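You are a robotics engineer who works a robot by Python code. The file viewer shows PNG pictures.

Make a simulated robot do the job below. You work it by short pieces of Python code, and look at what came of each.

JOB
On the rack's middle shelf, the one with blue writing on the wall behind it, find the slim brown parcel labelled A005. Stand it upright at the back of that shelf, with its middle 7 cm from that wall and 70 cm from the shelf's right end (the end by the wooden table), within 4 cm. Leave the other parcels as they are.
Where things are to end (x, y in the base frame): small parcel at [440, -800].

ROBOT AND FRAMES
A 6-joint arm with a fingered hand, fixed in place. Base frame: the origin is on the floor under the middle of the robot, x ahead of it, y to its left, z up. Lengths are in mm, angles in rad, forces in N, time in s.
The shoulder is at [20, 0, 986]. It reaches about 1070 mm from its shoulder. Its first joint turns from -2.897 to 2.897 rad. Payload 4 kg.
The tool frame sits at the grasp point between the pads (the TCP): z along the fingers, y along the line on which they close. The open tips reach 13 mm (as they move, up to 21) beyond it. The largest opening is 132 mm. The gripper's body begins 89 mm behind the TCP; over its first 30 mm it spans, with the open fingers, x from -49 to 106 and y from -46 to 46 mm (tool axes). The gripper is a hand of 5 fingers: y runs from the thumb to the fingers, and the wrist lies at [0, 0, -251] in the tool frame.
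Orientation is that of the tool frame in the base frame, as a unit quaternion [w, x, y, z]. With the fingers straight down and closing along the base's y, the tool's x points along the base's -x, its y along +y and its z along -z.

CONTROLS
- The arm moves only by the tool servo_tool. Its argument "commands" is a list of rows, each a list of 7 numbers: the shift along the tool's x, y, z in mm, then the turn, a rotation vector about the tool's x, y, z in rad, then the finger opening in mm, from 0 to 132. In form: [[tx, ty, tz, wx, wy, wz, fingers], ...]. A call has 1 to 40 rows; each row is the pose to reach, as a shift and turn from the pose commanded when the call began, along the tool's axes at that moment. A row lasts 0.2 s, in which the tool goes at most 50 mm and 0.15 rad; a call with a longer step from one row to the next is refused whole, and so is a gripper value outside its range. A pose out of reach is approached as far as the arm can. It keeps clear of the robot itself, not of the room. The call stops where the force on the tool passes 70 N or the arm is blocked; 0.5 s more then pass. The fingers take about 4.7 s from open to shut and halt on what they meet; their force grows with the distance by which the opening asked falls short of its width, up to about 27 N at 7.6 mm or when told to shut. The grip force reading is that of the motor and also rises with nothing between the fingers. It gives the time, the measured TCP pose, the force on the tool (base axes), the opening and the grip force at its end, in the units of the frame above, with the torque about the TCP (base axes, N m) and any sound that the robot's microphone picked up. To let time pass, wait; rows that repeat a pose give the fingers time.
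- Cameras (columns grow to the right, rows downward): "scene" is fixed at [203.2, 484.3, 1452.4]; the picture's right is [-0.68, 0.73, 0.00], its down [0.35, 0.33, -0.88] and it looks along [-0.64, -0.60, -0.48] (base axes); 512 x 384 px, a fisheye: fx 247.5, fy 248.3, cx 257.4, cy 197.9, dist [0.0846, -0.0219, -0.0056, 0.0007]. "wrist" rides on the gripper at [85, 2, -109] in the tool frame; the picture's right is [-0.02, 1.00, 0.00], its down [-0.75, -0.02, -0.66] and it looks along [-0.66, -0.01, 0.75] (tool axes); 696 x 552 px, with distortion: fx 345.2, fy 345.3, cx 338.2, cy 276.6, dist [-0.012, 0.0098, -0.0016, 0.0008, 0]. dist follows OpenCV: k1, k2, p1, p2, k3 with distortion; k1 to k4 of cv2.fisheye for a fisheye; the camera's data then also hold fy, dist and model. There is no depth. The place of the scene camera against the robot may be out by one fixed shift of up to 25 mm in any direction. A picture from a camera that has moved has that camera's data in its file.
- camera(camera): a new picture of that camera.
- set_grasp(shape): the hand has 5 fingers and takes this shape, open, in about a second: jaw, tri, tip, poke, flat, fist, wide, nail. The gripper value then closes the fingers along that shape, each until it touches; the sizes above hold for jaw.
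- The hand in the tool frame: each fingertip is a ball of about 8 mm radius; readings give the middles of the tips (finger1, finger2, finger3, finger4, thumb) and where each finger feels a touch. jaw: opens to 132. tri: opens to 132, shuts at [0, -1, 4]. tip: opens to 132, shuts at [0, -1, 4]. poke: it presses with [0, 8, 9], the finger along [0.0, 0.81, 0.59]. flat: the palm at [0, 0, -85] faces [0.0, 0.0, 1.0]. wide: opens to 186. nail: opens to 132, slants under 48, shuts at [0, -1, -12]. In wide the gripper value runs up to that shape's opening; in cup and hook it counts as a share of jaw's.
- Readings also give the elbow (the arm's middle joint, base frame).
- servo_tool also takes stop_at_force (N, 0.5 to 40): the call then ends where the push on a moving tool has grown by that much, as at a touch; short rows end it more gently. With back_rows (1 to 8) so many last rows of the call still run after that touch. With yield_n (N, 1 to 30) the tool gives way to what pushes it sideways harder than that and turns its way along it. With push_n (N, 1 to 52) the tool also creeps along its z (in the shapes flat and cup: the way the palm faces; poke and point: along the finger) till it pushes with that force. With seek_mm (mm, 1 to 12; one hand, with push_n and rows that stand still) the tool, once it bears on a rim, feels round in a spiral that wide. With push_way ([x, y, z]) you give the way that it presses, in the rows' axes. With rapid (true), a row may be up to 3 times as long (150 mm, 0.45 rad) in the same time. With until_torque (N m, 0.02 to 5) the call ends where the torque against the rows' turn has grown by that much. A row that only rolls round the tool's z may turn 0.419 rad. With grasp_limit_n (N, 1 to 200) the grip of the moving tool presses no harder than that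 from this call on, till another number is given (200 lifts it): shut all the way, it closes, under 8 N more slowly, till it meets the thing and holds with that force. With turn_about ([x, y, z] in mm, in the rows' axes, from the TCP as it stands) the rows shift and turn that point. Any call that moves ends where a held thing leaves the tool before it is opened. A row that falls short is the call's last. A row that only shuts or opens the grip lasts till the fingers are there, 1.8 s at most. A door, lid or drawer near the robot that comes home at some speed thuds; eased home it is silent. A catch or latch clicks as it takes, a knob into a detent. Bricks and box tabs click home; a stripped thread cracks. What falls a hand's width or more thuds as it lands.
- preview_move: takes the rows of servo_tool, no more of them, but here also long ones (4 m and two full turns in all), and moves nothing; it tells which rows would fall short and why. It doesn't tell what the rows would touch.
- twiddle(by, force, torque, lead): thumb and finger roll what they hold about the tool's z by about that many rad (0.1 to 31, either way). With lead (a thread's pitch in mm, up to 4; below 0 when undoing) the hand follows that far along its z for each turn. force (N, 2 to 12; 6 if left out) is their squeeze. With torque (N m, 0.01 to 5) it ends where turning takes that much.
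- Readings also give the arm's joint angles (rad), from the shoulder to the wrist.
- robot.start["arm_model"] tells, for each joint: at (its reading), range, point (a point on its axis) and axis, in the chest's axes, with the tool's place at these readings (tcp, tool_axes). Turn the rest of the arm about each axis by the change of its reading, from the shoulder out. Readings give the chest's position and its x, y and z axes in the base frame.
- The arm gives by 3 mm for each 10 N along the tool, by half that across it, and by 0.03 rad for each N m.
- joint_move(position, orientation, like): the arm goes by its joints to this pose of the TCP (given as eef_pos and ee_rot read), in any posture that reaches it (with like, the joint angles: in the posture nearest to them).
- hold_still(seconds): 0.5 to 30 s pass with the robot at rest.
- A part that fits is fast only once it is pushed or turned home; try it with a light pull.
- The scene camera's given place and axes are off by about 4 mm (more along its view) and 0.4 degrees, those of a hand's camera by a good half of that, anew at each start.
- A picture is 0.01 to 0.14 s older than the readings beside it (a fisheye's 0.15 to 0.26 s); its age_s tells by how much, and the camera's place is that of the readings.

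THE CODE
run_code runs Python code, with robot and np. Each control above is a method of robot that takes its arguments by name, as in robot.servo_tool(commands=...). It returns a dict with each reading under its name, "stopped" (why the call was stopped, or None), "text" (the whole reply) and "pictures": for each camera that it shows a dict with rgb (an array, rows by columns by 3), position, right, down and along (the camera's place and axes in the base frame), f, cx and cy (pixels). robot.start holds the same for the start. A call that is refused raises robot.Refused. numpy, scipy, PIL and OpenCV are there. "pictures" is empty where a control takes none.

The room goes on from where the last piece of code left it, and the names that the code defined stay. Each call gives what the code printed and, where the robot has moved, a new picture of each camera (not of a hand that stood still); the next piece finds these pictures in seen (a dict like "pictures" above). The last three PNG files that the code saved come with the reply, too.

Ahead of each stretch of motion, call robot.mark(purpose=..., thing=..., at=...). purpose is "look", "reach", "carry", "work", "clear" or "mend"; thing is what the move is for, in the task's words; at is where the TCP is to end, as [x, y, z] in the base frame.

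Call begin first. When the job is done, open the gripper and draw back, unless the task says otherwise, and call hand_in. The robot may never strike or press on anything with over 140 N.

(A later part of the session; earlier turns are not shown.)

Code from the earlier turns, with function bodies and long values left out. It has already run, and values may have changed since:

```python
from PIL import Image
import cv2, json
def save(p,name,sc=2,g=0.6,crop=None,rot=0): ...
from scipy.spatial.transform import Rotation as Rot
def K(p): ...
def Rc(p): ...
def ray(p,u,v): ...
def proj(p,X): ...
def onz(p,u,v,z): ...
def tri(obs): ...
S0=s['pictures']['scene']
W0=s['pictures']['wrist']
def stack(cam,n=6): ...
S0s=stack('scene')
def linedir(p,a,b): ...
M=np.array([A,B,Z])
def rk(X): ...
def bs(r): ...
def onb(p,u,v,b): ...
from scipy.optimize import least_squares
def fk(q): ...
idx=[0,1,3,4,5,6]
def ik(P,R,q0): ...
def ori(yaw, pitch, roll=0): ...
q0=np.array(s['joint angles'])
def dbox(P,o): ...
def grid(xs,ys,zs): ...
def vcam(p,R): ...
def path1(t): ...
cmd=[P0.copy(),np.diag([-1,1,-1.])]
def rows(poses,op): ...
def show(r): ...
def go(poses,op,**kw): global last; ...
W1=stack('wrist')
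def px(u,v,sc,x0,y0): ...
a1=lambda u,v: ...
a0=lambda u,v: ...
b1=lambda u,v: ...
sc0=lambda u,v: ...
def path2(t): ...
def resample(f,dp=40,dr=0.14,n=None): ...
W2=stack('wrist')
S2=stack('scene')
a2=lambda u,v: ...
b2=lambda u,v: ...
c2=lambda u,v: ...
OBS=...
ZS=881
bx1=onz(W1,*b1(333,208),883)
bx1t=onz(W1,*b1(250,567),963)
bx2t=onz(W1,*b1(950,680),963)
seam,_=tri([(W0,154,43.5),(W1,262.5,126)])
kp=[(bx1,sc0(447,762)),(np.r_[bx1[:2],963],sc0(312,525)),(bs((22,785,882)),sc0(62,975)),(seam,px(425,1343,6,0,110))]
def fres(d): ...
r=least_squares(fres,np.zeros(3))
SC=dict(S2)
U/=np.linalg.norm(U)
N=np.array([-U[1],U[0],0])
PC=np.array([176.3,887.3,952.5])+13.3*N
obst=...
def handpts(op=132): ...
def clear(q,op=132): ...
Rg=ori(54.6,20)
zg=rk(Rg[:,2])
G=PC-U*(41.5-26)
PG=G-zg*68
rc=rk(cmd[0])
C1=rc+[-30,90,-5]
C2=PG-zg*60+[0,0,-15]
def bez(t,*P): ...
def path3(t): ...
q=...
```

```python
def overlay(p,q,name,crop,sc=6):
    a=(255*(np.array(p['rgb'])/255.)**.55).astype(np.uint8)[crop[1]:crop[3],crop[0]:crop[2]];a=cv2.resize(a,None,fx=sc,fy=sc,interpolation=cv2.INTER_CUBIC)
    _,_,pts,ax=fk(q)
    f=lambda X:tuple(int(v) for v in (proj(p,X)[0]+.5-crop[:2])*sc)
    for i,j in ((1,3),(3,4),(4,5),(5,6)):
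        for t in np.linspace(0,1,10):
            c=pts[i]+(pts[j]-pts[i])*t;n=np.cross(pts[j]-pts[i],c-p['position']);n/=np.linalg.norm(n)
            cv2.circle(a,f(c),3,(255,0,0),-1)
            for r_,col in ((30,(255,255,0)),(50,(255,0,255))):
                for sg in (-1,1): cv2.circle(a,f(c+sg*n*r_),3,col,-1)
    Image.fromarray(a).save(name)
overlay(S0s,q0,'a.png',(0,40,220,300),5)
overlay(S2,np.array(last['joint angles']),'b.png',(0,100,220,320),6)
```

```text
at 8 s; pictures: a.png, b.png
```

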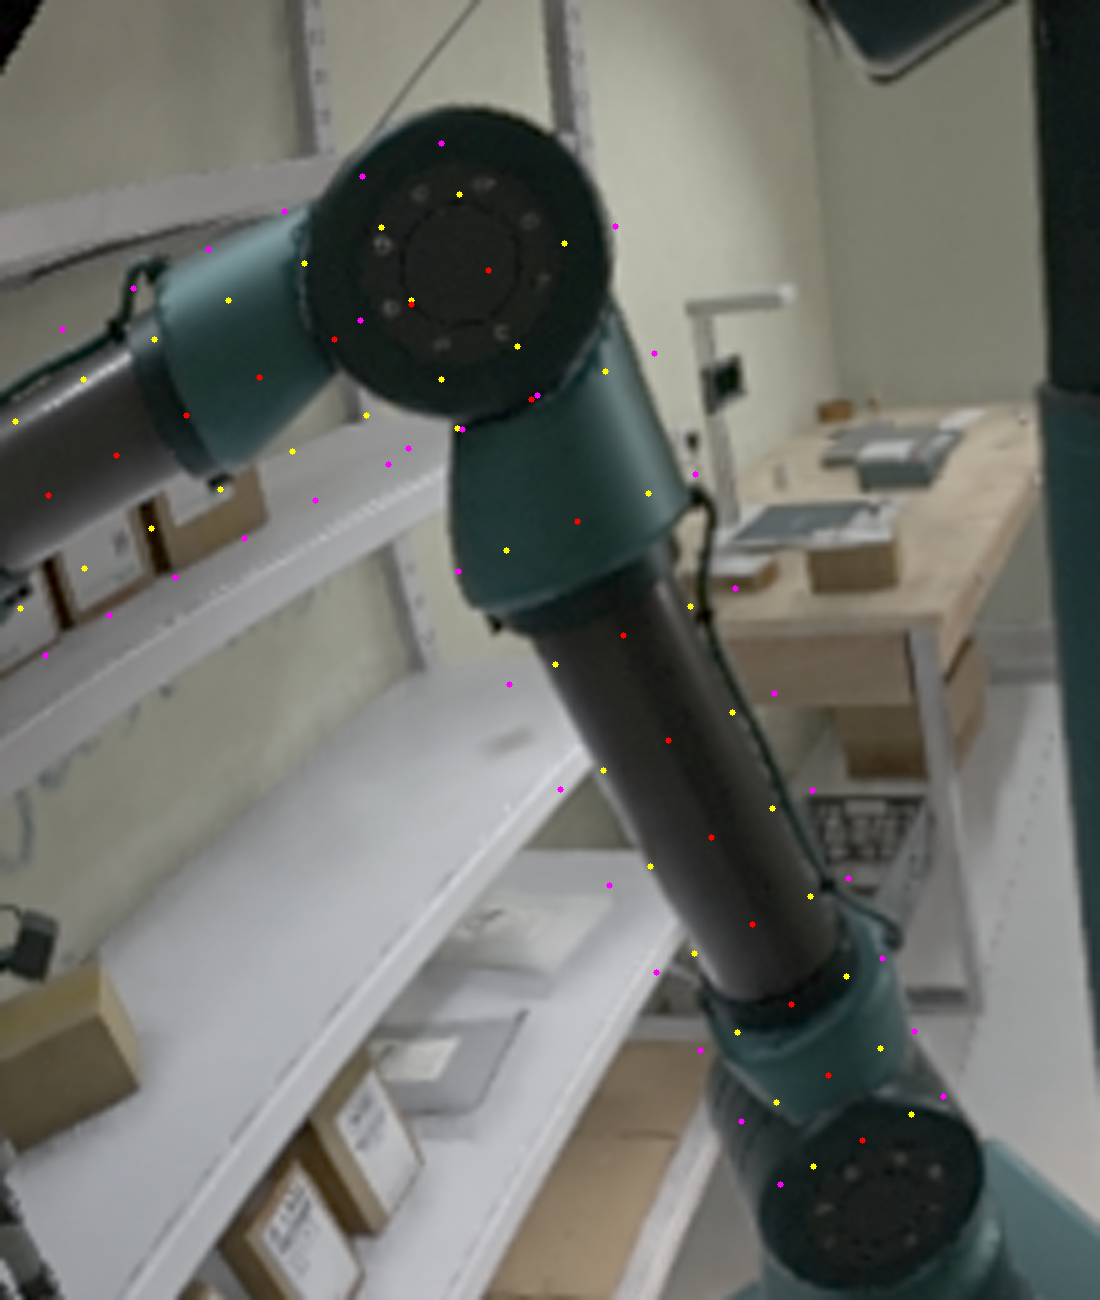

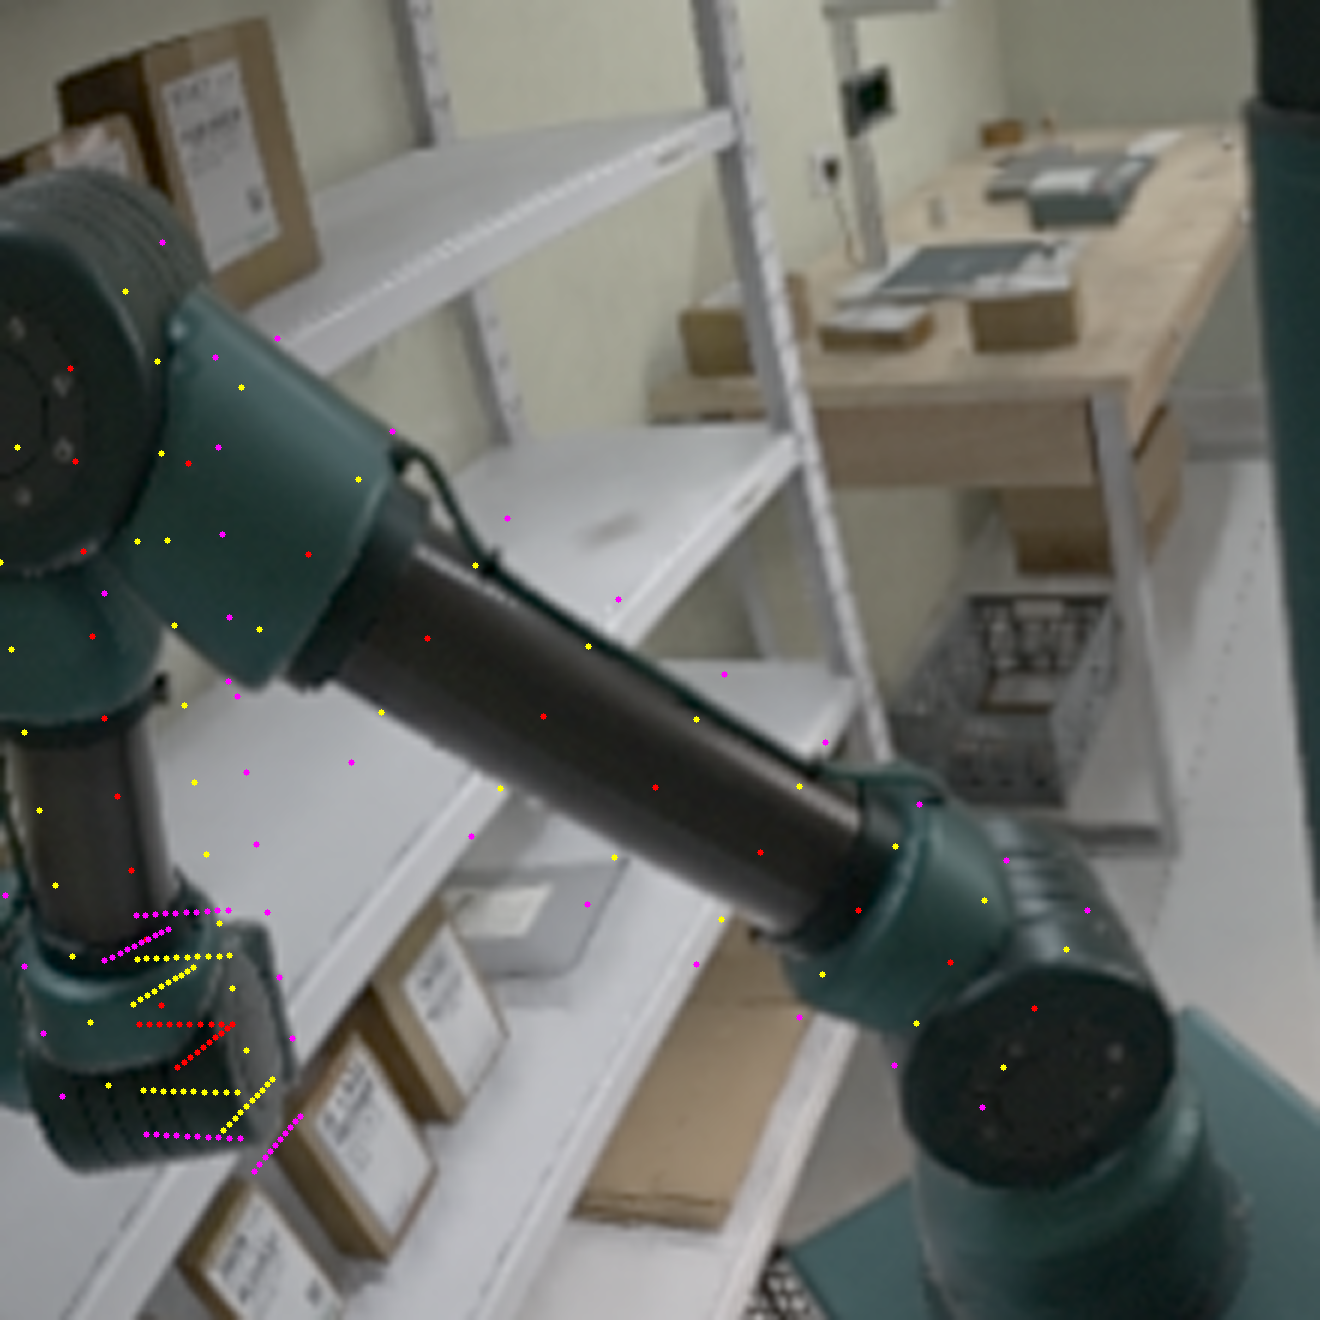

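```python
qn=np.array(last['joint angles'])
_,_,p0_,ax0=fk(q0);_,_,p2_,ax2=fk(qn)
def mk(d):
    c=dict(S0);c['position']=S0['position']+bs(d[:3]);c['right'],c['down'],c['along']=(Rot.from_rotvec(d[3:6]).as_matrix()@Rc(S0)).T;return c
def fres(d):
    c=mk(d)
    k=kp[:3]+[(p0_[3]+ax0[3]*d[6],px(461,261,5,0,40)),(p2_[3]+ax2[3]*d[6],px(-5,415,6,0,100)),(p0_[1]+ax0[1]*d[7],px(880,1205,5,0,40)),(p2_[1]+ax2[1]*d[7],px(1050,1088,6,0,100))]
    ends=[rk(onz(c,*c2(795,678),881))[1]-533,rk(onz(c,400/6,110+800/6,881))[1]-551,rk(onz(c,50,110+565/6,881))[1]-943]
    return np.r_[np.concatenate([proj(c,X)[0]-uv for X,uv in k]),np.array(ends)/8,d[:3]/15,d[3:6]/0.006,(d[6:]-65)/20]
r=least_squares(fres,np.r_[np.zeros(6),60,70]);print(r.x,r.fun.round(1));SC=mk(r.x)
print('upper',[rk(onb(SC,*c2(u,v),533)).round() for u,v in [(330,615),(730,388),(725,352)]],[rk(onb(SC,u/6,110+v/6,533)).round() for u,v in [(0,535)]])
obst['upper']=((0,740,1216),(2000,208,20),0)
def clear(q,op=132):
    p,R,pts,ax=fk(q);H=(handpts(op)@R.T+p)@M.T
    arm=np.r_[np.linspace(pts[1],pts[3],10),np.linspace(pts[3],pts[4],19),np.linspace(pts[4],pts[5],4),np.linspace(pts[5],pts[6],4)]@M.T
    rad=np.r_[[58]*10,[58,55,52,48,45,45,45,45,48,48,40,38,38,40,44,48,55,60,62],[55]*4,[50,48,45,42]]
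    return {k:(int(dbox(H,o).min()),int((dbox(arm,o)-rad).min())) for k,o in obst.items()}
for pit in (10,13,16,19):
  for z in (980,990):
    for back in (0,64):
        X=G-U*back;X[2]=z+back*0.15;q,e=ik(bs(X),ori(54.6,pit),q);c=clear(q,56);print(pit,z,back,c['upper'],c['box'],c['wall'])
```

```text
[  5.257 -12.118  -6.917  -0.005  -0.003  -0.005  56.284  64.555] [ 1.4  0.3  1.2 -0.8 -1.3  1.2 -0.1  0.9 -0.5 -0.5  0.5 -0.3  0.   0.
  2.  -0.  -2.6  0.4 -0.8 -0.5 -0.9 -0.5 -0.8 -0.4 -0. ]
upper [array([-270.,  533., 1202.]), array([-873.,  533., 1205.]), array([-875.,  533., 1240.])] [array([  23.,  533., 1204.])]
10 980 0 (76, 48) (6, 3) (12, 117)
10 980 64 (67, 32) (-6, 13) (49, 154)
10 990 0 (66, 44) (14, 13) (12, 117)
10 990 64 (57, 27) (3, 23) (49, 154)
13 980 0 (70, 41) (13, 13) (10, 116)
13 980 64 (60, 24) (0, 23) (48, 153)
13 990 0 (60, 36) (22, 23) (10, 116)
13 990 64 (50, 18) (9, 33) (48, 153)
16 980 0 (64, 34) (21, 22) (9, 114)
16 980 64 (54, 15) (6, 32) (46, 151)
16 990 0 (54, 29) (27, 32) (9, 114)
16 990 64 (44, 8) (11, 42) (46, 151)
19 980 0 (58, 28) (25, 32) (8, 113)
19 980 64 (48, 6) (7, 41) (45, 150)
19 990 0 (48, 23) (31, 42) (8, 113)
19 990 64 (38, 0) (16, 51) (45, 150)
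at 8 s; pictures: none, as the robot has not moved
```

```python
G=PC-U*(41.5-26);G[2]=982;PG=G-U*64;PG[2]=1022
C1=rc+[-20,90,0];C2=PG-U*45+[0,-10,3]
def path3(t): return bs(bez(t,rc,C1,C2,PG)),ori(3+51.6*(1-(1-t)**1.2),6)
q=np.array(last['joint angles'])
for t in np.linspace(0,1,11):
    p,R=path3(t);q,e=ik(p,R,q);print(round(t,1),rk(p).round(),q.round(2),round(e),clear(q,104-48*t))
def path4(t): return bs(PG+(G-PG)*np.array([t,t,t**1.4])),ori(54.6,6+11*t**1.4)
for t in np.linspace(0,1,6):
    q,e=ik(*path4(t),q);print(q.round(2),round(e),clear(q,56))
ps=resample(path3,dp=18,dr=0.07);print(len(ps));q=qn
for p,R in ps:
    q2_,e=ik(p,R,q);print(np.abs(q2_-q).max().round(2),end=' ');q=q2_
print(robot.preview_move(commands=rows(ps,56))['text'])
```

```text
0.0 [ 140.  610. 1025.] [ 0.27  0.54  0.    2.45  1.08 -1.04  2.64] 0 {'shelf': (98, 150), 'upper': (47, 141), 'wall': (314, 473), 'box': (157, 302), 'A': (242, 391), 'T': (297, 452)}
0.1 [ 133.  638. 1025.] [ 0.54  0.45  0.    2.37  0.23 -1.14  1.79] 0 {'shelf': (98, 136), 'upper': (47, 121), 'wall': (280, 443), 'box': (130, 264), 'A': (211, 363), 'T': (276, 429)}
0.2 [ 125.  666. 1025.] [ 0.79  0.51  0.    2.29 -0.55 -1.06  1.05] 0 {'shelf': (98, 125), 'upper': (40, 90), 'wall': (246, 410), 'box': (103, 224), 'A': (181, 334), 'T': (255, 406)}
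0.3 [ 116.  695. 1025.] [ 0.9   0.58  0.    2.18 -0.82 -0.9   0.81] 0 {'shelf': (98, 120), 'upper': (41, 71), 'wall': (213, 376), 'box': (75, 183), 'A': (152, 306), 'T': (234, 383)}
0.4 [ 108.  724. 1025.] [ 0.97  0.64  0.    2.05 -0.94 -0.74  0.75] 0 {'shelf': (98, 118), 'upper': (41, 54), 'wall': (181, 340), 'box': (49, 143), 'A': (127, 280), 'T': (214, 363)}
0.5 [ 101.  751. 1025.] [ 1.02  0.71  0.    1.9  -1.01 -0.59  0.75] 0 {'shelf': (98, 114), 'upper': (41, 41), 'wall': (151, 304), 'box': (25, 106), 'A': (105, 256), 'T': (195, 344)}
0.6 [  95.  777. 1024.] [ 1.05  0.78  0.    1.74 -1.06 -0.45  0.78] 0 {'shelf': (98, 114), 'upper': (41, 33), 'wall': (124, 269), 'box': (20, 74), 'A': (88, 236), 'T': (178, 328)}
0.7 [  92.  801. 1024.] [ 1.07  0.85  0.    1.57 -1.1  -0.33  0.83] 0 {'shelf': (97, 114), 'upper': (41, 20), 'wall': (100, 235), 'box': (17, 51), 'A': (72, 218), 'T': (164, 314)}
0.8 [  92.  822. 1023.] [ 1.08  0.92  0.    1.39 -1.15 -0.22  0.9 ] 0 {'shelf': (97, 113), 'upper': (42, 10), 'wall': (79, 204), 'box': (17, 37), 'A': (57, 204), 'T': (151, 301)}
0.9 [  95.  839. 1023.] [ 1.08  1.    0.    1.2  -1.19 -0.14  0.98] 0 {'shelf': (96, 113), 'upper': (43, 14), 'wall': (62, 176), 'box': (16, 31), 'A': (44, 190), 'T': (138, 289)}
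1.0 [ 104.  852. 1022.] [ 1.07  1.07  0.    1.04 -1.22 -0.08  1.06] 0 {'shelf': (95, 112), 'upper': (43, 26), 'wall': (51, 155), 'box': (18, 28), 'A': (31, 176), 'T': (125, 275)}
[ 1.07  1.07  0.    1.04 -1.22 -0.08  1.06] 0 {'shelf': (95, 112), 'upper': (43, 26), 'wall': (51, 155), 'box': (18, 28), 'A': (31, 176), 'T': (125, 275)}
[ 1.05  1.08  0.    1.01 -1.2  -0.06  1.09] 0 {'shelf': (91, 113), 'upper': (45, 25), 'wall': (43, 147), 'box': (16, 29), 'A': (22, 163), 'T': (112, 262)}
[ 1.03  1.09  0.    0.98 -1.16 -0.04  1.11] 0 {'shelf': (84, 114), 'upper': (47, 26), 'wall': (34, 139), 'box': (17, 30), 'A': (15, 149), 'T': (99, 248)}
[ 1.01  1.1   0.    0.94 -1.13  0.    1.14] 0 {'shelf': (75, 115), 'upper': (51, 26), 'wall': (26, 131), 'box': (14, 31), 'A': (14, 135), 'T': (86, 234)}
[ 0.99  1.11  0.    0.9  -1.09  0.05  1.17] 0 {'shelf': (65, 113), 'upper': (55, 28), 'wall': (17, 123), 'box': (16, 29), 'A': (14, 120), 'T': (73, 219)}
[ 0.96  1.13  0.    0.84 -1.05  0.11  1.2 ] 0 {'shelf': (55, 112), 'upper': (60, 31), 'wall': (9, 114), 'box': (24, 28), 'A': (14, 105), 'T': (60, 204)}
16
0.2 0.55 0.57 0.34 0.18 0.1 0.09 0.09 0.09 0.1 0.11 0.12 0.14 0.16 0.17 0.08 every row is in reach
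fingertips at the last pose, as now bent (base frame): [[691.0, -590.0, 1057.0], [689.0, -590.0, 1034.0], [686.0, -591.0, 1010.0], [684.0, -591.0, 987.0], [667.0, -470.0, 1022.0]]
at 8 s; pictures: scene, wrist
```

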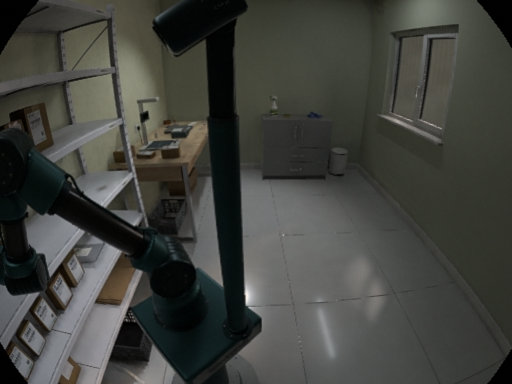

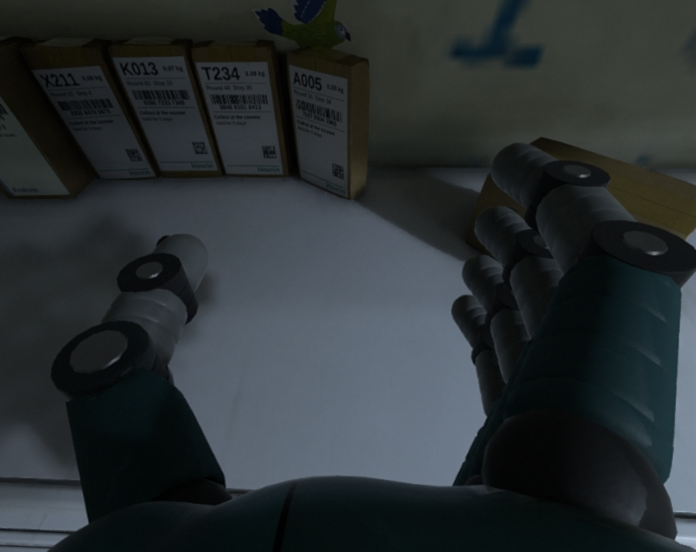

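```python
from scipy.optimize import minimize
import time
def cyl(c,ax,r,h,n=16):
    ax=ax/np.linalg.norm(ax);e1=np.cross(ax,[0.3,0.2,0.9]);e1/=np.linalg.norm(e1);e2=np.cross(ax,e1);an=np.linspace(0,2*np.pi,n,endpoint=False)
    ring=r*(np.outer(np.cos(an),e1)+np.outer(np.sin(an),e2));return np.r_[c+ring+ax*h,c+ring-ax*h,c+ring]
rad_=np.r_[[52,50,48,46,45,45,45,45,48,48,40,38,38,40,44,46,48,48,48],[45]*4,[45,45,42,42]]
def clr(q,op=132):
    p,R,pts,ax=fk(q);H=(handpts(op)@R.T+p)@M.T
    arm=np.r_[np.linspace(pts[3],pts[4],19),np.linspace(pts[4],pts[5],4),np.linspace(pts[5],pts[6],4)]@M.T
    cy=np.r_[cyl(pts[3],ax[3],55,58,32),cyl(pts[4],ax[4],46,52),cyl(pts[5],ax[5],46,52)]@M.T
    return {k:(dbox(H,o).min(),min((dbox(arm,o)-rad_).min(),dbox(cy,o).min())) for k,o in obst.items()}
def clear(q,op=132): return {k:(int(a),int(b)) for k,(a,b) in clr(q,op).items()}
def ikf(P,R,q):
    q=np.array(q,float)
    for i in range(30):
        p,r,pts,ax=fk(q);e=np.r_[P-p,300*Rot.from_matrix(R@r.T).as_rotvec()]
        if np.linalg.norm(e)<1e-3:break
        J=np.array([np.r_[np.cross(ax[j],p-pts[j]),300*ax[j]] for j in idx]).T
        d=np.linalg.solve(J.T@J+1e-1*np.eye(6),J.T@e);q[idx]+=d*min(1,0.4/np.abs(d).max())
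    return q,np.linalg.norm(e)
# best clearance at each depth
q=np.array([1.0,0.7,0,1.9,-1.0,-0.59,0.75])
for b,a_,yw in [(750,105,28),(778,100,35),(800,97,41),(822,97,47),(840,98,52)]:
    res=[]
    for da in (0,20):
      for dy in (-12,0,6):
        for z in (1005,1020,1035,1050):
            for pit in (-6,0,6):
                qq,e=ikf(bs((a_+da,b,z)),ori(yw+dy,pit),q);c=clr(qq,62)
                if abs(qq[4])<1.42: res.append((round(min(min(v) for v in c.values())),da,dy,z,pit))
    res.sort(reverse=True);print(b,res[:7])
```

```text
750 [(57, 20, -12, 1020, 0), (56, 20, -12, 1035, -6), (56, 20, -12, 1005, 0), (48, 20, 0, 1035, -6), (47, 20, -12, 1020, -6), (47, 0, -12, 1035, -6), (46, 20, 6, 1035, 0)]
778 [(41, 20, -12, 1050, -6), (38, 20, 0, 1050, -6), (38, 0, -12, 1050, -6), (37, 20, -12, 1035, 0), (37, 0, 0, 1050, -6), (34, 20, 6, 1050, -6), (32, 20, -12, 1035, -6)]
800 [(33, 20, -12, 1050, -6), (33, 0, -12, 1050, -6), (30, 20, -12, 1035, 0), (29, 20, -12, 1035, -6), (28, 0, -12, 1050, 0), (27, 20, 0, 1050, -6), (26, 20, -12, 1050, 0)]
822 [(21, 20, -12, 1050, -6), (21, 0, -12, 1050, -6), (20, 20, 0, 1050, -6), (19, 0, -12, 1035, 0), (18, 20, -12, 1035, 0), (18, 0, -12, 1050, 0), (17, 20, -12, 1020, 6)]
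840 [(25, 0, 6, 1035, 6), (23, 0, 6, 1050, 0), (20, 20, 6, 1035, 6), (19, 0, -12, 1050, -6), (18, 20, 6, 1050, 0), (18, 20, -12, 1050, -6), (17, 0, 0, 1050, 0)]
at 8 s; pictures: none, as the robot has not moved
```

```python
from scipy.interpolate import PchipInterpolator, CubicSpline
def mkpath(W):
    W=np.array(W,float);d=np.r_[0,np.cumsum(np.linalg.norm(np.diff(W[:,:3],axis=0),axis=1))];f=PchipInterpolator(d/d[-1],W)
    def g(t):
        v=f(t);return bs(v[:3]),ori(*v[3:])
    return g
Wp=[[*rc,3,6],[122,720,1034,18,1],[107,785,1044,29,-2],[102,821,1046,39,-2],[101,840,1042,49,1],[PG[0],PG[1],1030,54.6,5]]
path3=mkpath(Wp);q=qn
for t in np.r_[np.linspace(0,0.6,7),np.linspace(0.65,1,12)]:
    p,R=path3(t);q,e=ikf(p,R,q);print(round(t,2),rk(p).round(),q.round(2),round(e),clear(q,104-46*t))
def resj(f,q,dp=30,dr=0.1,dq=0.16):
    ts=np.linspace(0,1,201);ps=[f(t) for t in ts];qs=[]
    for p,R in ps: q,e=ikf(p,R,q);qs.append(q)
    c=np.r_[0,np.cumsum([max(np.linalg.norm(ps[i+1][0]-ps[i][0])/dp,Rot.from_matrix(ps[i+1][1]@ps[i][1].T).magnitude()/dr,np.abs(qs[i+1]-qs[i]).max()/dq) for i in range(200)])]
    n=int(np.ceil(c[-1]))+1;w=np.ones(n);w[0]=w[-1]=0.5
    return [f(t) for t in np.interp(np.cumsum(w)/w.sum()*c[-1],c,ts)]
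ps=resj(path3,qn,20,0.05,0.13);print(len(ps));print(robot.preview_move(commands=rows(ps,58))['text'])
```

```text
0.0 [ 140.  610. 1025.] [ 0.27  0.54  0.    2.45  1.08 -1.04  2.64] 0 {'shelf': (98, 150), 'upper': (47, 141), 'wall': (314, 473), 'box': (157, 302), 'A': (242, 391), 'T': (297, 452)}
0.1 [ 137.  635. 1026.] [ 0.39  0.51  0.    2.38  0.73 -1.13  2.28] 0 {'shelf': (100, 136), 'upper': (47, 130), 'wall': (286, 447), 'box': (136, 275), 'A': (216, 366), 'T': (276, 430)}
0.2 [ 133.  660. 1028.] [ 0.57  0.49  0.    2.32  0.15 -1.17  1.71] 0 {'shelf': (102, 124), 'upper': (44, 105), 'wall': (259, 421), 'box': (115, 246), 'A': (190, 341), 'T': (255, 408)}
0.3 [ 129.  685. 1030.] [ 0.73  0.54  0.    2.25 -0.4  -1.14  1.2 ] 0 {'shelf': (102, 117), 'upper': (43, 85), 'wall': (233, 394), 'box': (94, 217), 'A': (165, 317), 'T': (235, 387)}
0.4 [ 124.  709. 1033.] [ 0.83  0.6   0.    2.16 -0.7  -1.06  0.93] 0 {'shelf': (103, 102), 'upper': (44, 67), 'wall': (206, 367), 'box': (74, 187), 'A': (141, 292), 'T': (215, 367)}
0.5 [ 119.  734. 1036.] [ 0.89  0.66  0.    2.07 -0.87 -0.97  0.8 ] 0 {'shelf': (104, 90), 'upper': (44, 56), 'wall': (181, 339), 'box': (58, 157), 'A': (118, 269), 'T': (196, 348)}
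0.6 [ 113.  758. 1040.] [ 0.93  0.71  0.    1.96 -0.97 -0.87  0.74] 0 {'shelf': (105, 85), 'upper': (42, 53), 'wall': (154, 310), 'box': (41, 127), 'A': (97, 247), 'T': (178, 330)}
0.65 [ 110.  770. 1042.] [ 0.95  0.74  0.    1.9  -1.01 -0.82  0.74] 0 {'shelf': (106, 84), 'upper': (41, 48), 'wall': (140, 295), 'box': (35, 112), 'A': (88, 237), 'T': (169, 322)}
0.68 [ 108.  778. 1043.] [ 0.97  0.76  0.    1.85 -1.03 -0.78  0.74] 0 {'shelf': (106, 84), 'upper': (40, 46), 'wall': (132, 285), 'box': (33, 100), 'A': (82, 230), 'T': (164, 317)}
0.71 [ 107.  786. 1044.] [ 0.98  0.78  0.    1.81 -1.04 -0.73  0.75] 0 {'shelf': (107, 85), 'upper': (39, 42), 'wall': (123, 275), 'box': (33, 89), 'A': (77, 224), 'T': (159, 312)}
0.75 [ 106.  794. 1045.] [ 0.99  0.79  0.    1.76 -1.06 -0.69  0.76] 0 {'shelf': (107, 85), 'upper': (39, 36), 'wall': (115, 264), 'box': (34, 79), 'A': (72, 217), 'T': (154, 307)}
0.78 [ 104.  802. 1045.] [ 1.    0.82  0.    1.71 -1.07 -0.64  0.77] 0 {'shelf': (108, 86), 'upper': (38, 30), 'wall': (106, 253), 'box': (32, 67), 'A': (67, 211), 'T': (150, 303)}
0.81 [ 103.  810. 1046.] [ 1.01  0.84  0.    1.64 -1.1  -0.58  0.79] 0 {'shelf': (108, 86), 'upper': (38, 24), 'wall': (97, 241), 'box': (28, 57), 'A': (61, 205), 'T': (145, 298)}
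0.84 [ 102.  818. 1046.] [ 1.03  0.87  0.    1.57 -1.12 -0.53  0.81] 0 {'shelf': (109, 87), 'upper': (38, 18), 'wall': (89, 228), 'box': (26, 45), 'A': (55, 199), 'T': (141, 294)}
0.87 [ 102.  826. 1046.] [ 1.04  0.9   0.    1.48 -1.15 -0.45  0.84] 0 {'shelf': (109, 88), 'upper': (37, 15), 'wall': (80, 214), 'box': (25, 32), 'A': (49, 194), 'T': (138, 290)}
0.9 [ 101.  834. 1044.] [ 1.05  0.95  0.    1.36 -1.18 -0.34  0.9 ] 0 {'shelf': (111, 93), 'upper': (37, 13), 'wall': (71, 196), 'box': (27, 17), 'A': (44, 189), 'T': (135, 287)}
0.94 [ 101.  841. 1042.] [ 1.07  0.99  0.    1.24 -1.21 -0.24  0.96] 0 {'shelf': (111, 98), 'upper': (36, 13), 'wall': (63, 179), 'box': (28, 16), 'A': (39, 186), 'T': (132, 283)}
0.97 [ 102.  847. 1037.] [ 1.07  1.03  0.    1.13 -1.22 -0.16  1.02] 0 {'shelf': (109, 102), 'upper': (36, 18), 'wall': (56, 166), 'box': (26, 20), 'A': (36, 182), 'T': (130, 280)}
1.0 [ 104.  852. 1030.] [ 1.07  1.07  0.    1.04 -1.23 -0.09  1.07] 0 {'shelf': (104, 105), 'upper': (38, 24), 'wall': (50, 155), 'box': (24, 21), 'A': (32, 177), 'T': (125, 275)}
30
every row is in reach
fingertips at the last pose, as now bent (base frame): [[690.0, -590.0, 1065.0], [689.0, -590.0, 1042.0], [686.0, -591.0, 1018.0], [684.0, -591.0, 995.0], [667.0, -470.0, 1030.0]]
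at 8 s; pictures: scene, wrist
```

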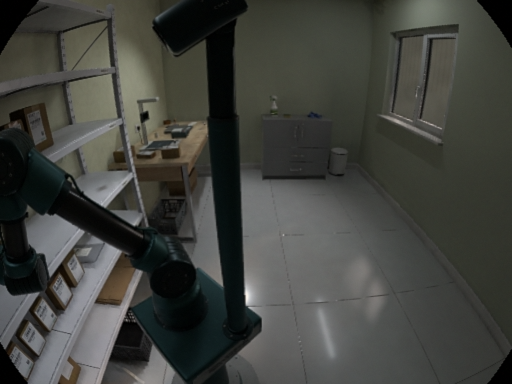

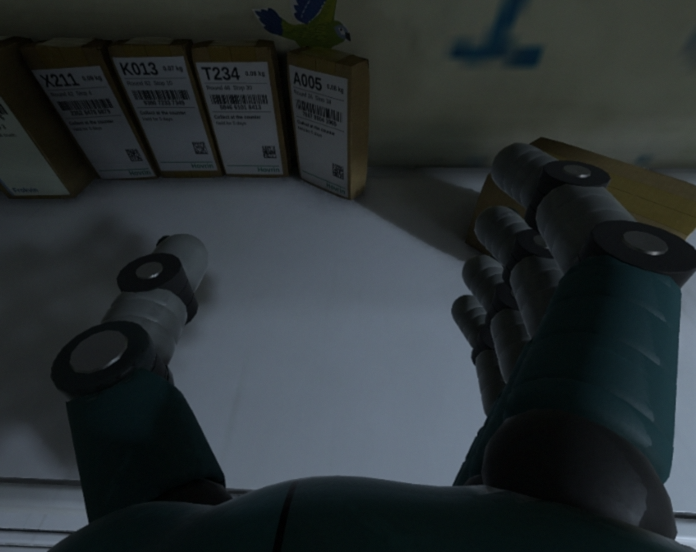

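```python
ps=resj(lambda t:path3(0.76*t),qn,20,0.05,0.15);print(len(ps))
robot.mark(purpose='reach',thing='slim brown parcel labelled A005',at=[float(x) for x in ps[-1][0]])
r=go(ps,np.linspace(104,66,len(ps)))
W3=stack('wrist');S3=stack('scene');SC['rgb']=S3['rgb']
overlay(SC,np.array(last['joint angles']),'a.png',(0,90,170,300),7)
print(clear(np.array(last['joint angles']),66))
```

```text
19
stopped None tcp [ 105.5  796.9 1044.7] err [ 0.1  0.6 -0.3] [-0.001  0.002 -0.   ]
clock: 12.1
eef_pos: [635.6, -492.2, 1044.7]
ee_rot: [0.085, 0.691, -0.081, 0.714]
contact_force: [0.2, 0.0, 0.2]
moment: [-0.05, -0.04, -0.03]
opening: 64.8
grasp_force: 0.0
shape: jaw
fingertips: [[34.8, 41.3, 4.7], [11.5, 41.5, 4.2], [-12.4, 40.7, 5.2], [-35.5, 41.0, 4.6], [-0.5, -42.0, 2.9]]
joint angles: [0.991, 0.799, 0.0, 1.738, -1.058, -0.667, 0.768]
elbow: [216.3, -296.9, 1272.2]
joints allow a turn about the tool's z of: [2.094, -3.665]
chest position: [1.0, 0.6, 985.6]
chest axes: [[1.0, 0.0, 0.0], [0.0, 1.0, 0.0], [0.0, 0.0, 1.0]]
{'shelf': (109, 87), 'upper': (37, 33), 'wall': (112, 259), 'box': (37, 76), 'A': (68, 214), 'T': (152, 304)}
at 12 s; pictures: scene, wrist, a.png
```

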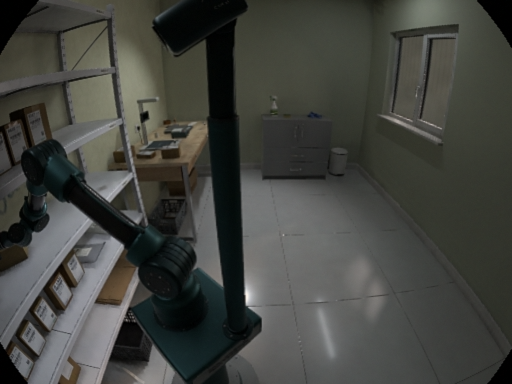

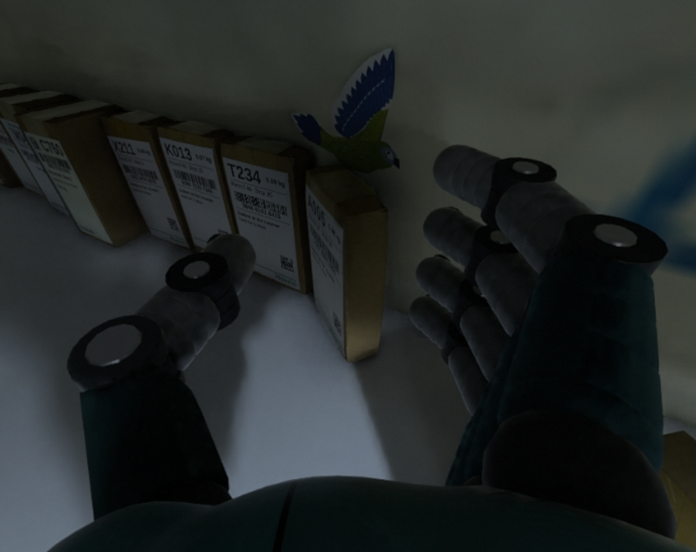

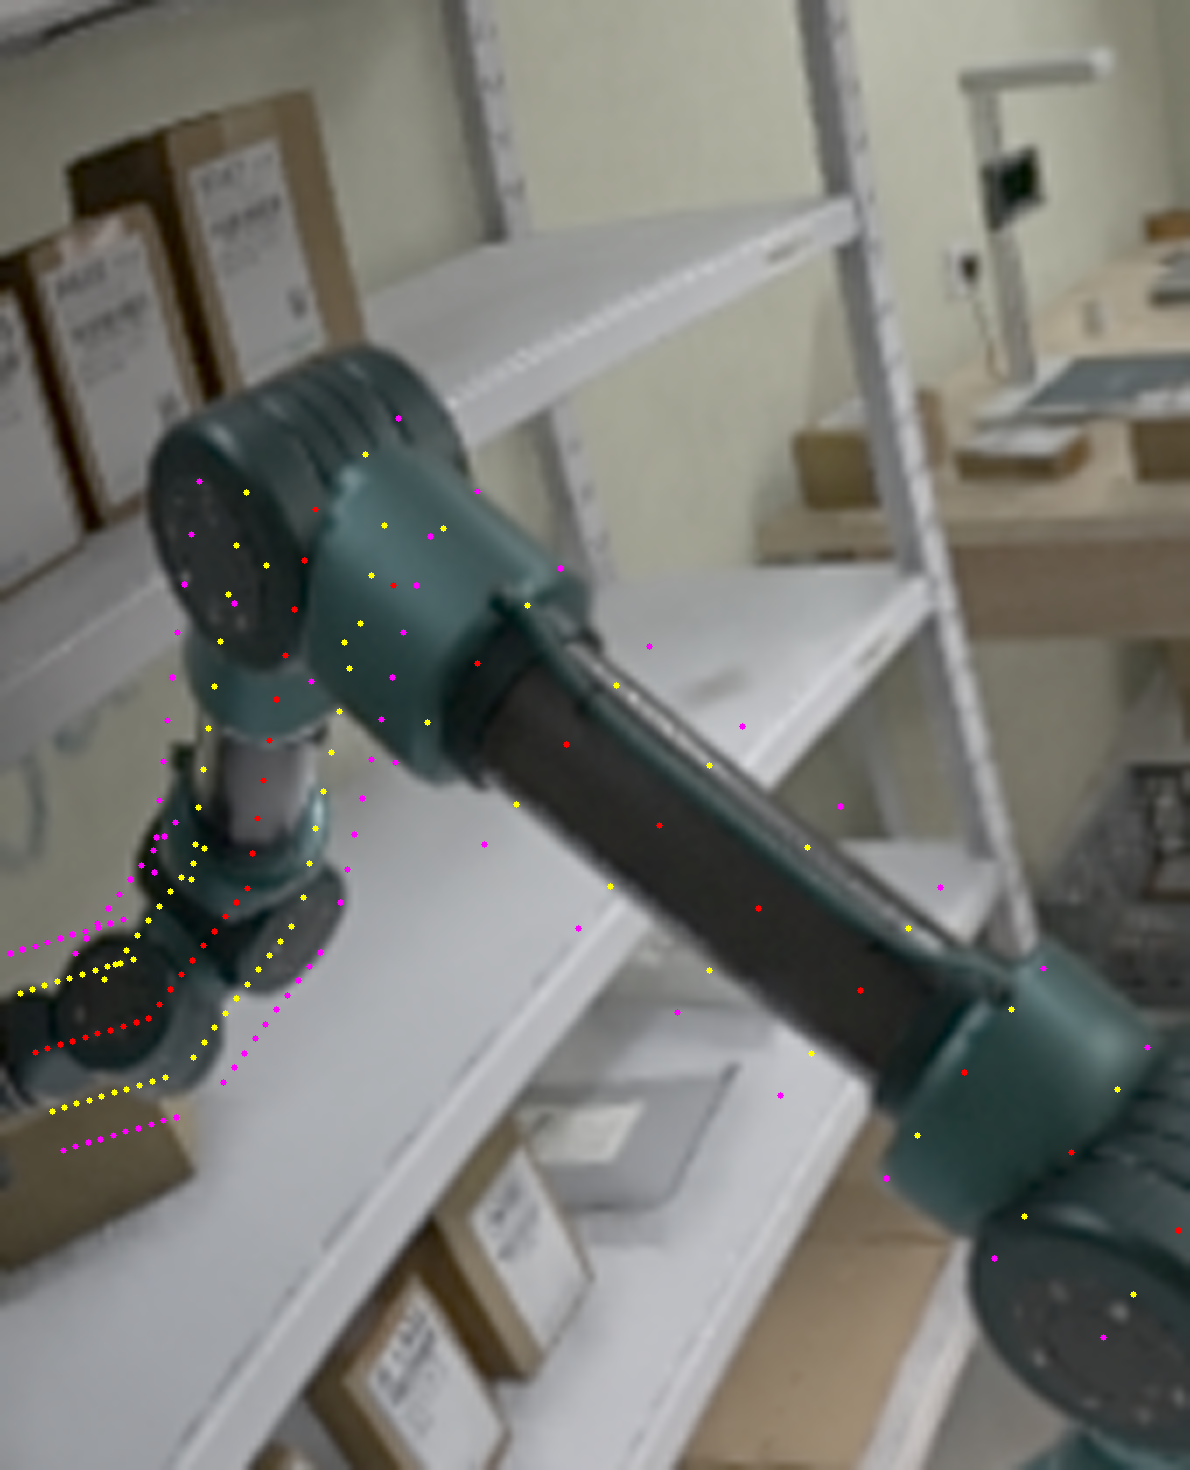

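```python
def boxpts(c,h,an):
    Rz=Rot.from_rotvec([0,0,np.radians(an)]).as_matrix();return np.array([np.array(c)+Rz@(np.array([i,j,k])*h) for i in(-1,1) for j in(-1,1) for k in(-1,1)])
def draw(p,name,crop,sc,boxes=(),pts=(),g=0.45):
    a=(255*(np.array(p['rgb'])/255.)**g).astype(np.uint8)[crop[1]:crop[3],crop[0]:crop[2]];a=cv2.resize(a,None,fx=sc,fy=sc,interpolation=cv2.INTER_CUBIC)
    f=lambda X:tuple(int(v) for v in (proj(p,bs(X))[0]+.5-crop[:2])*sc)
    for P in boxes:
        for i in range(8):
            for j in (1,2,4):
                if i&j==0: cv2.line(a,f(P[i]),f(P[i|j]),(255,60,60),1)
    for X in pts: cv2.circle(a,f(X),4,(0,255,0),-1)
    Image.fromarray(a).save(name)
draw(W3,'a.png',(270,130,450,380),6,[boxpts(PC,(41.5,13.3,71.5),35.4)],[(a_,945,881) for a_ in (100,130,160)])
```

```text
at 12 s; pictures: a.png
```

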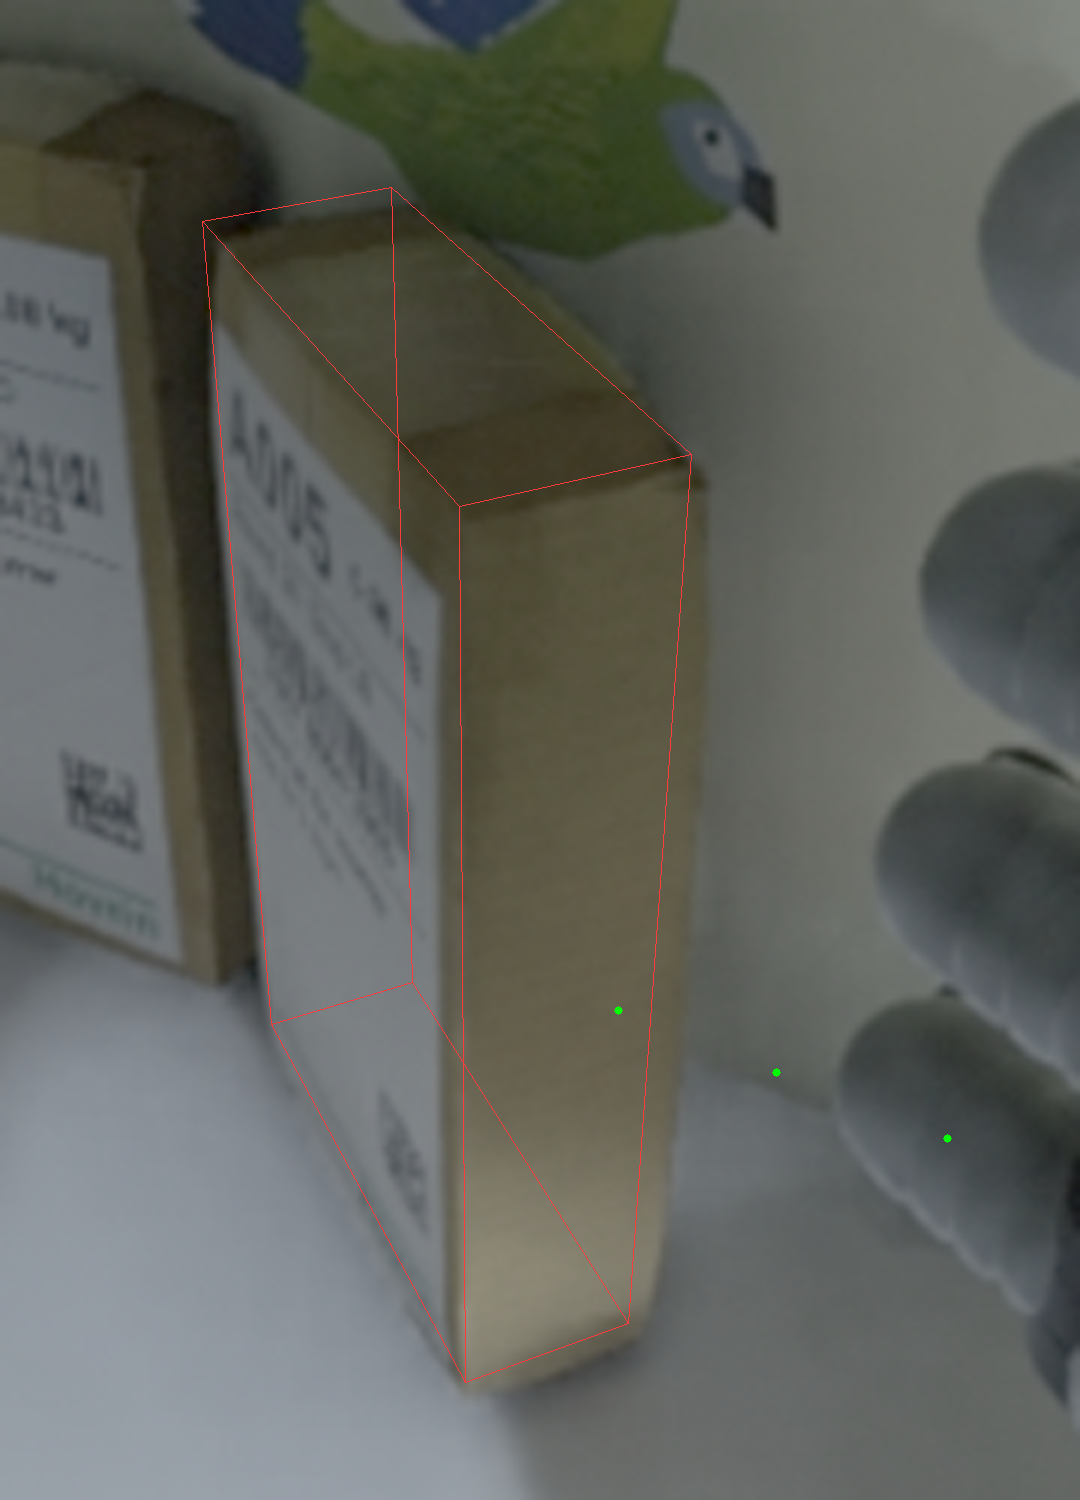

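```python
a3=lambda u,v:px(u,v,6,270,130)
for n,o in dict(beak=[(W2,*a2(963,165)),(W3,*a3(775,228))],eye=[(W2,*a2(888,75)),(W3,*a3(711,137))],labR=[(W2,*a2(945,473)),(W3,*a3(441,597))],trb=[(W2,*a2(1107,317)),(W3,*a3(700,462))],tr=[(W2,*a2(975,372)),(W3,*a3(465,522))],br=[(W2,*a2(965,1440)),(W3,*a3(465,1395))],tlb=[(W2,*a2(610,210)),(W3,*a3(420,205))],Tb=[(W2,*a2(470,1250)),(W3,*a3(220,988))]).items():
    X,e=tri(o);print(n,rk(X).round(1),np.round(e,1).tolist())
# finger joints in the tool frame
def tool_pt(u,v,x):
    c=vcam(np.zeros(3),np.eye(3));d=ray(c,u,v);return (c['position']+d*(x-c['position'][0])/d[0]).round(1)
print('tip',tool_pt(460,170,35),'dip',tool_pt(524,166,44),'pip',tool_pt(615,235,46),tool_pt(667,248,46),'thumb',tool_pt(197,270,10),tool_pt(110,347,12),tool_pt(67,368,12))
PC=np.array([176.3,887.3,951.5])+14.5*N
obst['A']=(tuple(PC),(42,15,72),35.4)
G=PC-U*(41.5-25);G[2]=980;PG=G-U*62
rc=rk(cmd[0]);qn=np.array(last['joint angles'])
zt=rk(cmd[1][:,2]);yw=np.degrees(np.arctan2(zt[0],zt[1]));pt=-np.degrees(np.arcsin(zt[2]));print(yw,pt)
Wp=[[*rc,yw,pt],[102,821,1041,39,-2],[101,840,1036,49,1],[PG[0],PG[1],1028,54.6,5],[*(G-U*30)[:2],1009,54.6,10],[*G,54.6,18]]
path4=mkpath(Wp);q=qn
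for t in np.linspace(0,1,16):
    p,R=path4(t);q,e=ikf(p,R,q);print(round(t,2),rk(p).round(),q.round(2),round(e),clear(q,np.interp(t,[0,0.6,1],[65,56,48])))
```

```text
beak [ 144.9  945.9 1024.1] [[0.2, 0.5], [-0.2, -0.7]]
eye [ 154.8  946.1 1034. ] [[0.3, 0.6], [-0.2, -0.8]]
labR [ 144.9  863.4 1012.7] [[0.1, 0.1], [-0.0, -0.2]]
trb [ 126.4  886.1 1022.5] [[-0.1, -0.1], [0.1, 0.2]]
tr [ 141.4  862.4 1023.2] [[0.2, 0.3], [-0.1, -0.4]]
br [141.9 862.  880.2] [[0.3, 0.2], [-0.2, -0.4]]
tlb [ 191.4  934.7 1022.2] [[0.2, 0.5], [-0.1, -0.6]]
Tb [225.6 916.8 878.8] [[0.4, 0.4], [-0.2, -0.6]]
tip [35.  43.9  1.9] dip [ 44.   55.1 -16.2] pip [ 46.   57.2 -53.4] [ 46.   64.  -57.9] thumb [ 10.  -46.5 -18.7] [ 12.  -58.9 -52.9] [ 12.  -66.7 -59.3]
31.820263730416762 -2.0
0.0 [ 105.  797. 1045.] [ 0.99  0.8   0.    1.74 -1.06 -0.67  0.76] 0 {'shelf': (108, 86), 'upper': (39, 33), 'wall': (112, 259), 'box': (35, 73), 'A': (69, 214), 'T': (152, 305)}
0.07 [ 104.  806. 1044.] [ 1.01  0.83  0.    1.67 -1.08 -0.61  0.78] 0 {'shelf': (106, 84), 'upper': (40, 26), 'wall': (102, 246), 'box': (28, 60), 'A': (63, 207), 'T': (147, 300)}
0.13 [ 102.  815. 1042.] [ 1.02  0.87  0.    1.6  -1.12 -0.55  0.8 ] 0 {'shelf': (105, 83), 'upper': (41, 21), 'wall': (92, 232), 'box': (22, 47), 'A': (57, 201), 'T': (142, 295)}
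0.2 [ 102.  825. 1040.] [ 1.04  0.91  0.    1.5  -1.15 -0.47  0.82] 0 {'shelf': (103, 82), 'upper': (43, 18), 'wall': (82, 216), 'box': (19, 32), 'A': (49, 194), 'T': (138, 290)}
0.27 [ 101.  834. 1038.] [ 1.06  0.96  0.    1.36 -1.19 -0.34  0.89] 0 {'shelf': (105, 86), 'upper': (43, 16), 'wall': (72, 196), 'box': (21, 13), 'A': (43, 189), 'T': (135, 286)}
0.33 [ 101.  842. 1035.] [ 1.07  1.01  0.    1.22 -1.21 -0.23  0.96] 0 {'shelf': (105, 93), 'upper': (41, 18), 'wall': (62, 177), 'box': (22, 11), 'A': (38, 184), 'T': (132, 283)}
0.4 [ 103.  850. 1030.] [ 1.07  1.06  0.    1.07 -1.23 -0.12  1.05] 0 {'shelf': (104, 101), 'upper': (40, 25), 'wall': (52, 159), 'box': (22, 18), 'A': (32, 179), 'T': (127, 277)}
0.47 [ 106.  857. 1026.] [ 1.06  1.08  0.    1.01 -1.22 -0.08  1.09] 0 {'shelf': (99, 105), 'upper': (40, 26), 'wall': (45, 150), 'box': (21, 21), 'A': (28, 172), 'T': (120, 271)}
0.53 [ 112.  862. 1021.] [ 1.05  1.08  0.    0.99 -1.2  -0.06  1.1 ] 0 {'shelf': (94, 106), 'upper': (42, 25), 'wall': (40, 145), 'box': (19, 22), 'A': (23, 164), 'T': (112, 263)}
0.6 [ 119.  866. 1016.] [ 1.04  1.09  0.    0.97 -1.18 -0.04  1.12] 0 {'shelf': (90, 107), 'upper': (44, 26), 'wall': (36, 141), 'box': (18, 23), 'A': (18, 155), 'T': (103, 254)}
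0.67 [ 127.  870. 1012.] [ 1.02  1.09  0.    0.96 -1.16 -0.03  1.13] 0 {'shelf': (85, 107), 'upper': (46, 26), 'wall': (32, 136), 'box': (18, 23), 'A': (12, 146), 'T': (95, 244)}
0.73 [ 133.  874. 1006.] [ 1.01  1.1   0.    0.94 -1.13 -0.    1.14] 0 {'shelf': (79, 108), 'upper': (48, 26), 'wall': (27, 131), 'box': (16, 24), 'A': (11, 137), 'T': (87, 236)}
0.8 [ 139.  878. 1000.] [ 1.    1.11  0.    0.91 -1.11  0.02  1.16] 0 {'shelf': (73, 110), 'upper': (51, 27), 'wall': (23, 127), 'box': (15, 26), 'A': (10, 129), 'T': (80, 228)}
0.87 [144. 882. 994.] [ 0.99  1.11  0.    0.89 -1.09  0.06  1.18] 0 {'shelf': (67, 112), 'upper': (53, 28), 'wall': (19, 122), 'box': (16, 28), 'A': (10, 121), 'T': (73, 220)}
0.93 [149. 886. 987.] [ 0.98  1.12  0.    0.86 -1.07  0.09  1.19] 0 {'shelf': (60, 114), 'upper': (56, 29), 'wall': (15, 118), 'box': (19, 30), 'A': (9, 113), 'T': (66, 212)}
1.0 [154. 890. 980.] [ 0.96  1.13  0.    0.83 -1.05  0.13  1.21] 0 {'shelf': (53, 113), 'upper': (60, 31), 'wall': (11, 113), 'box': (23, 29), 'A': (8, 105), 'T': (60, 204)}
at 12 s; pictures: none, as the robot has not moved
```

```python
ps=resj(path4,qn,10,0.04,0.08);print(len(ps))
ops=np.interp(np.linspace(0,1,len(ps)),[0,0.7,1],[64,56,52])
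pv=robot.preview_move(commands=rows(ps,ops));print(pv['text'])
if 'every row is in reach' in pv['text']:
    robot.mark(purpose='reach',thing='slim brown parcel labelled A005',at=[float(x) for x in ps[-1][0]])
    r=go(ps,ops,stop_at_force=8)
    W4=stack('wrist');draw(W4,'a.png',(0,0,696,552),2,[boxpts(PC,(41.5,14.5,71.5),35.4)])
```

```text
20
every row is in reach
fingertips at the last pose, as now bent (base frame): [[757.0, -561.0, 1012.0], [750.0, -562.0, 991.0], [743.0, -563.0, 968.0], [736.0, -565.0, 946.0], [731.0, -481.0, 980.0]]
stopped None tcp [155.4 889.4 980.6] err [0.5 0.7 0.6] [ 0.    -0.001  0.001]
clock: 18.4
eef_pos: [736.1, -522.8, 980.6]
ee_rot: [-0.048, 0.806, 0.066, 0.586]
contact_force: [-0.1, -0.2, -0.2]
moment: [-0.01, 0.0, 0.0]
opening: 51.9
grasp_force: 0.0
shape: jaw
fingertips: [[35.0, 35.0, 5.6], [12.0, 35.1, 5.3], [-12.6, 35.1, 6.5], [-34.8, 34.8, 5.8], [0.3, -35.9, 2.5]]
joint angles: [0.962, 1.134, 0.0, 0.829, -1.045, 0.129, 1.216]
elbow: [264.6, -349.3, 1140.4]
joints allow a turn about the tool's z of: [1.745, -4.189]
chest position: [1.0, 0.6, 985.6]
chest axes: [[1.0, 0.0, 0.0], [0.0, 1.0, 0.0], [0.0, 0.0, 1.0]]
at 18 s; pictures: scene, wrist, a.png
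```

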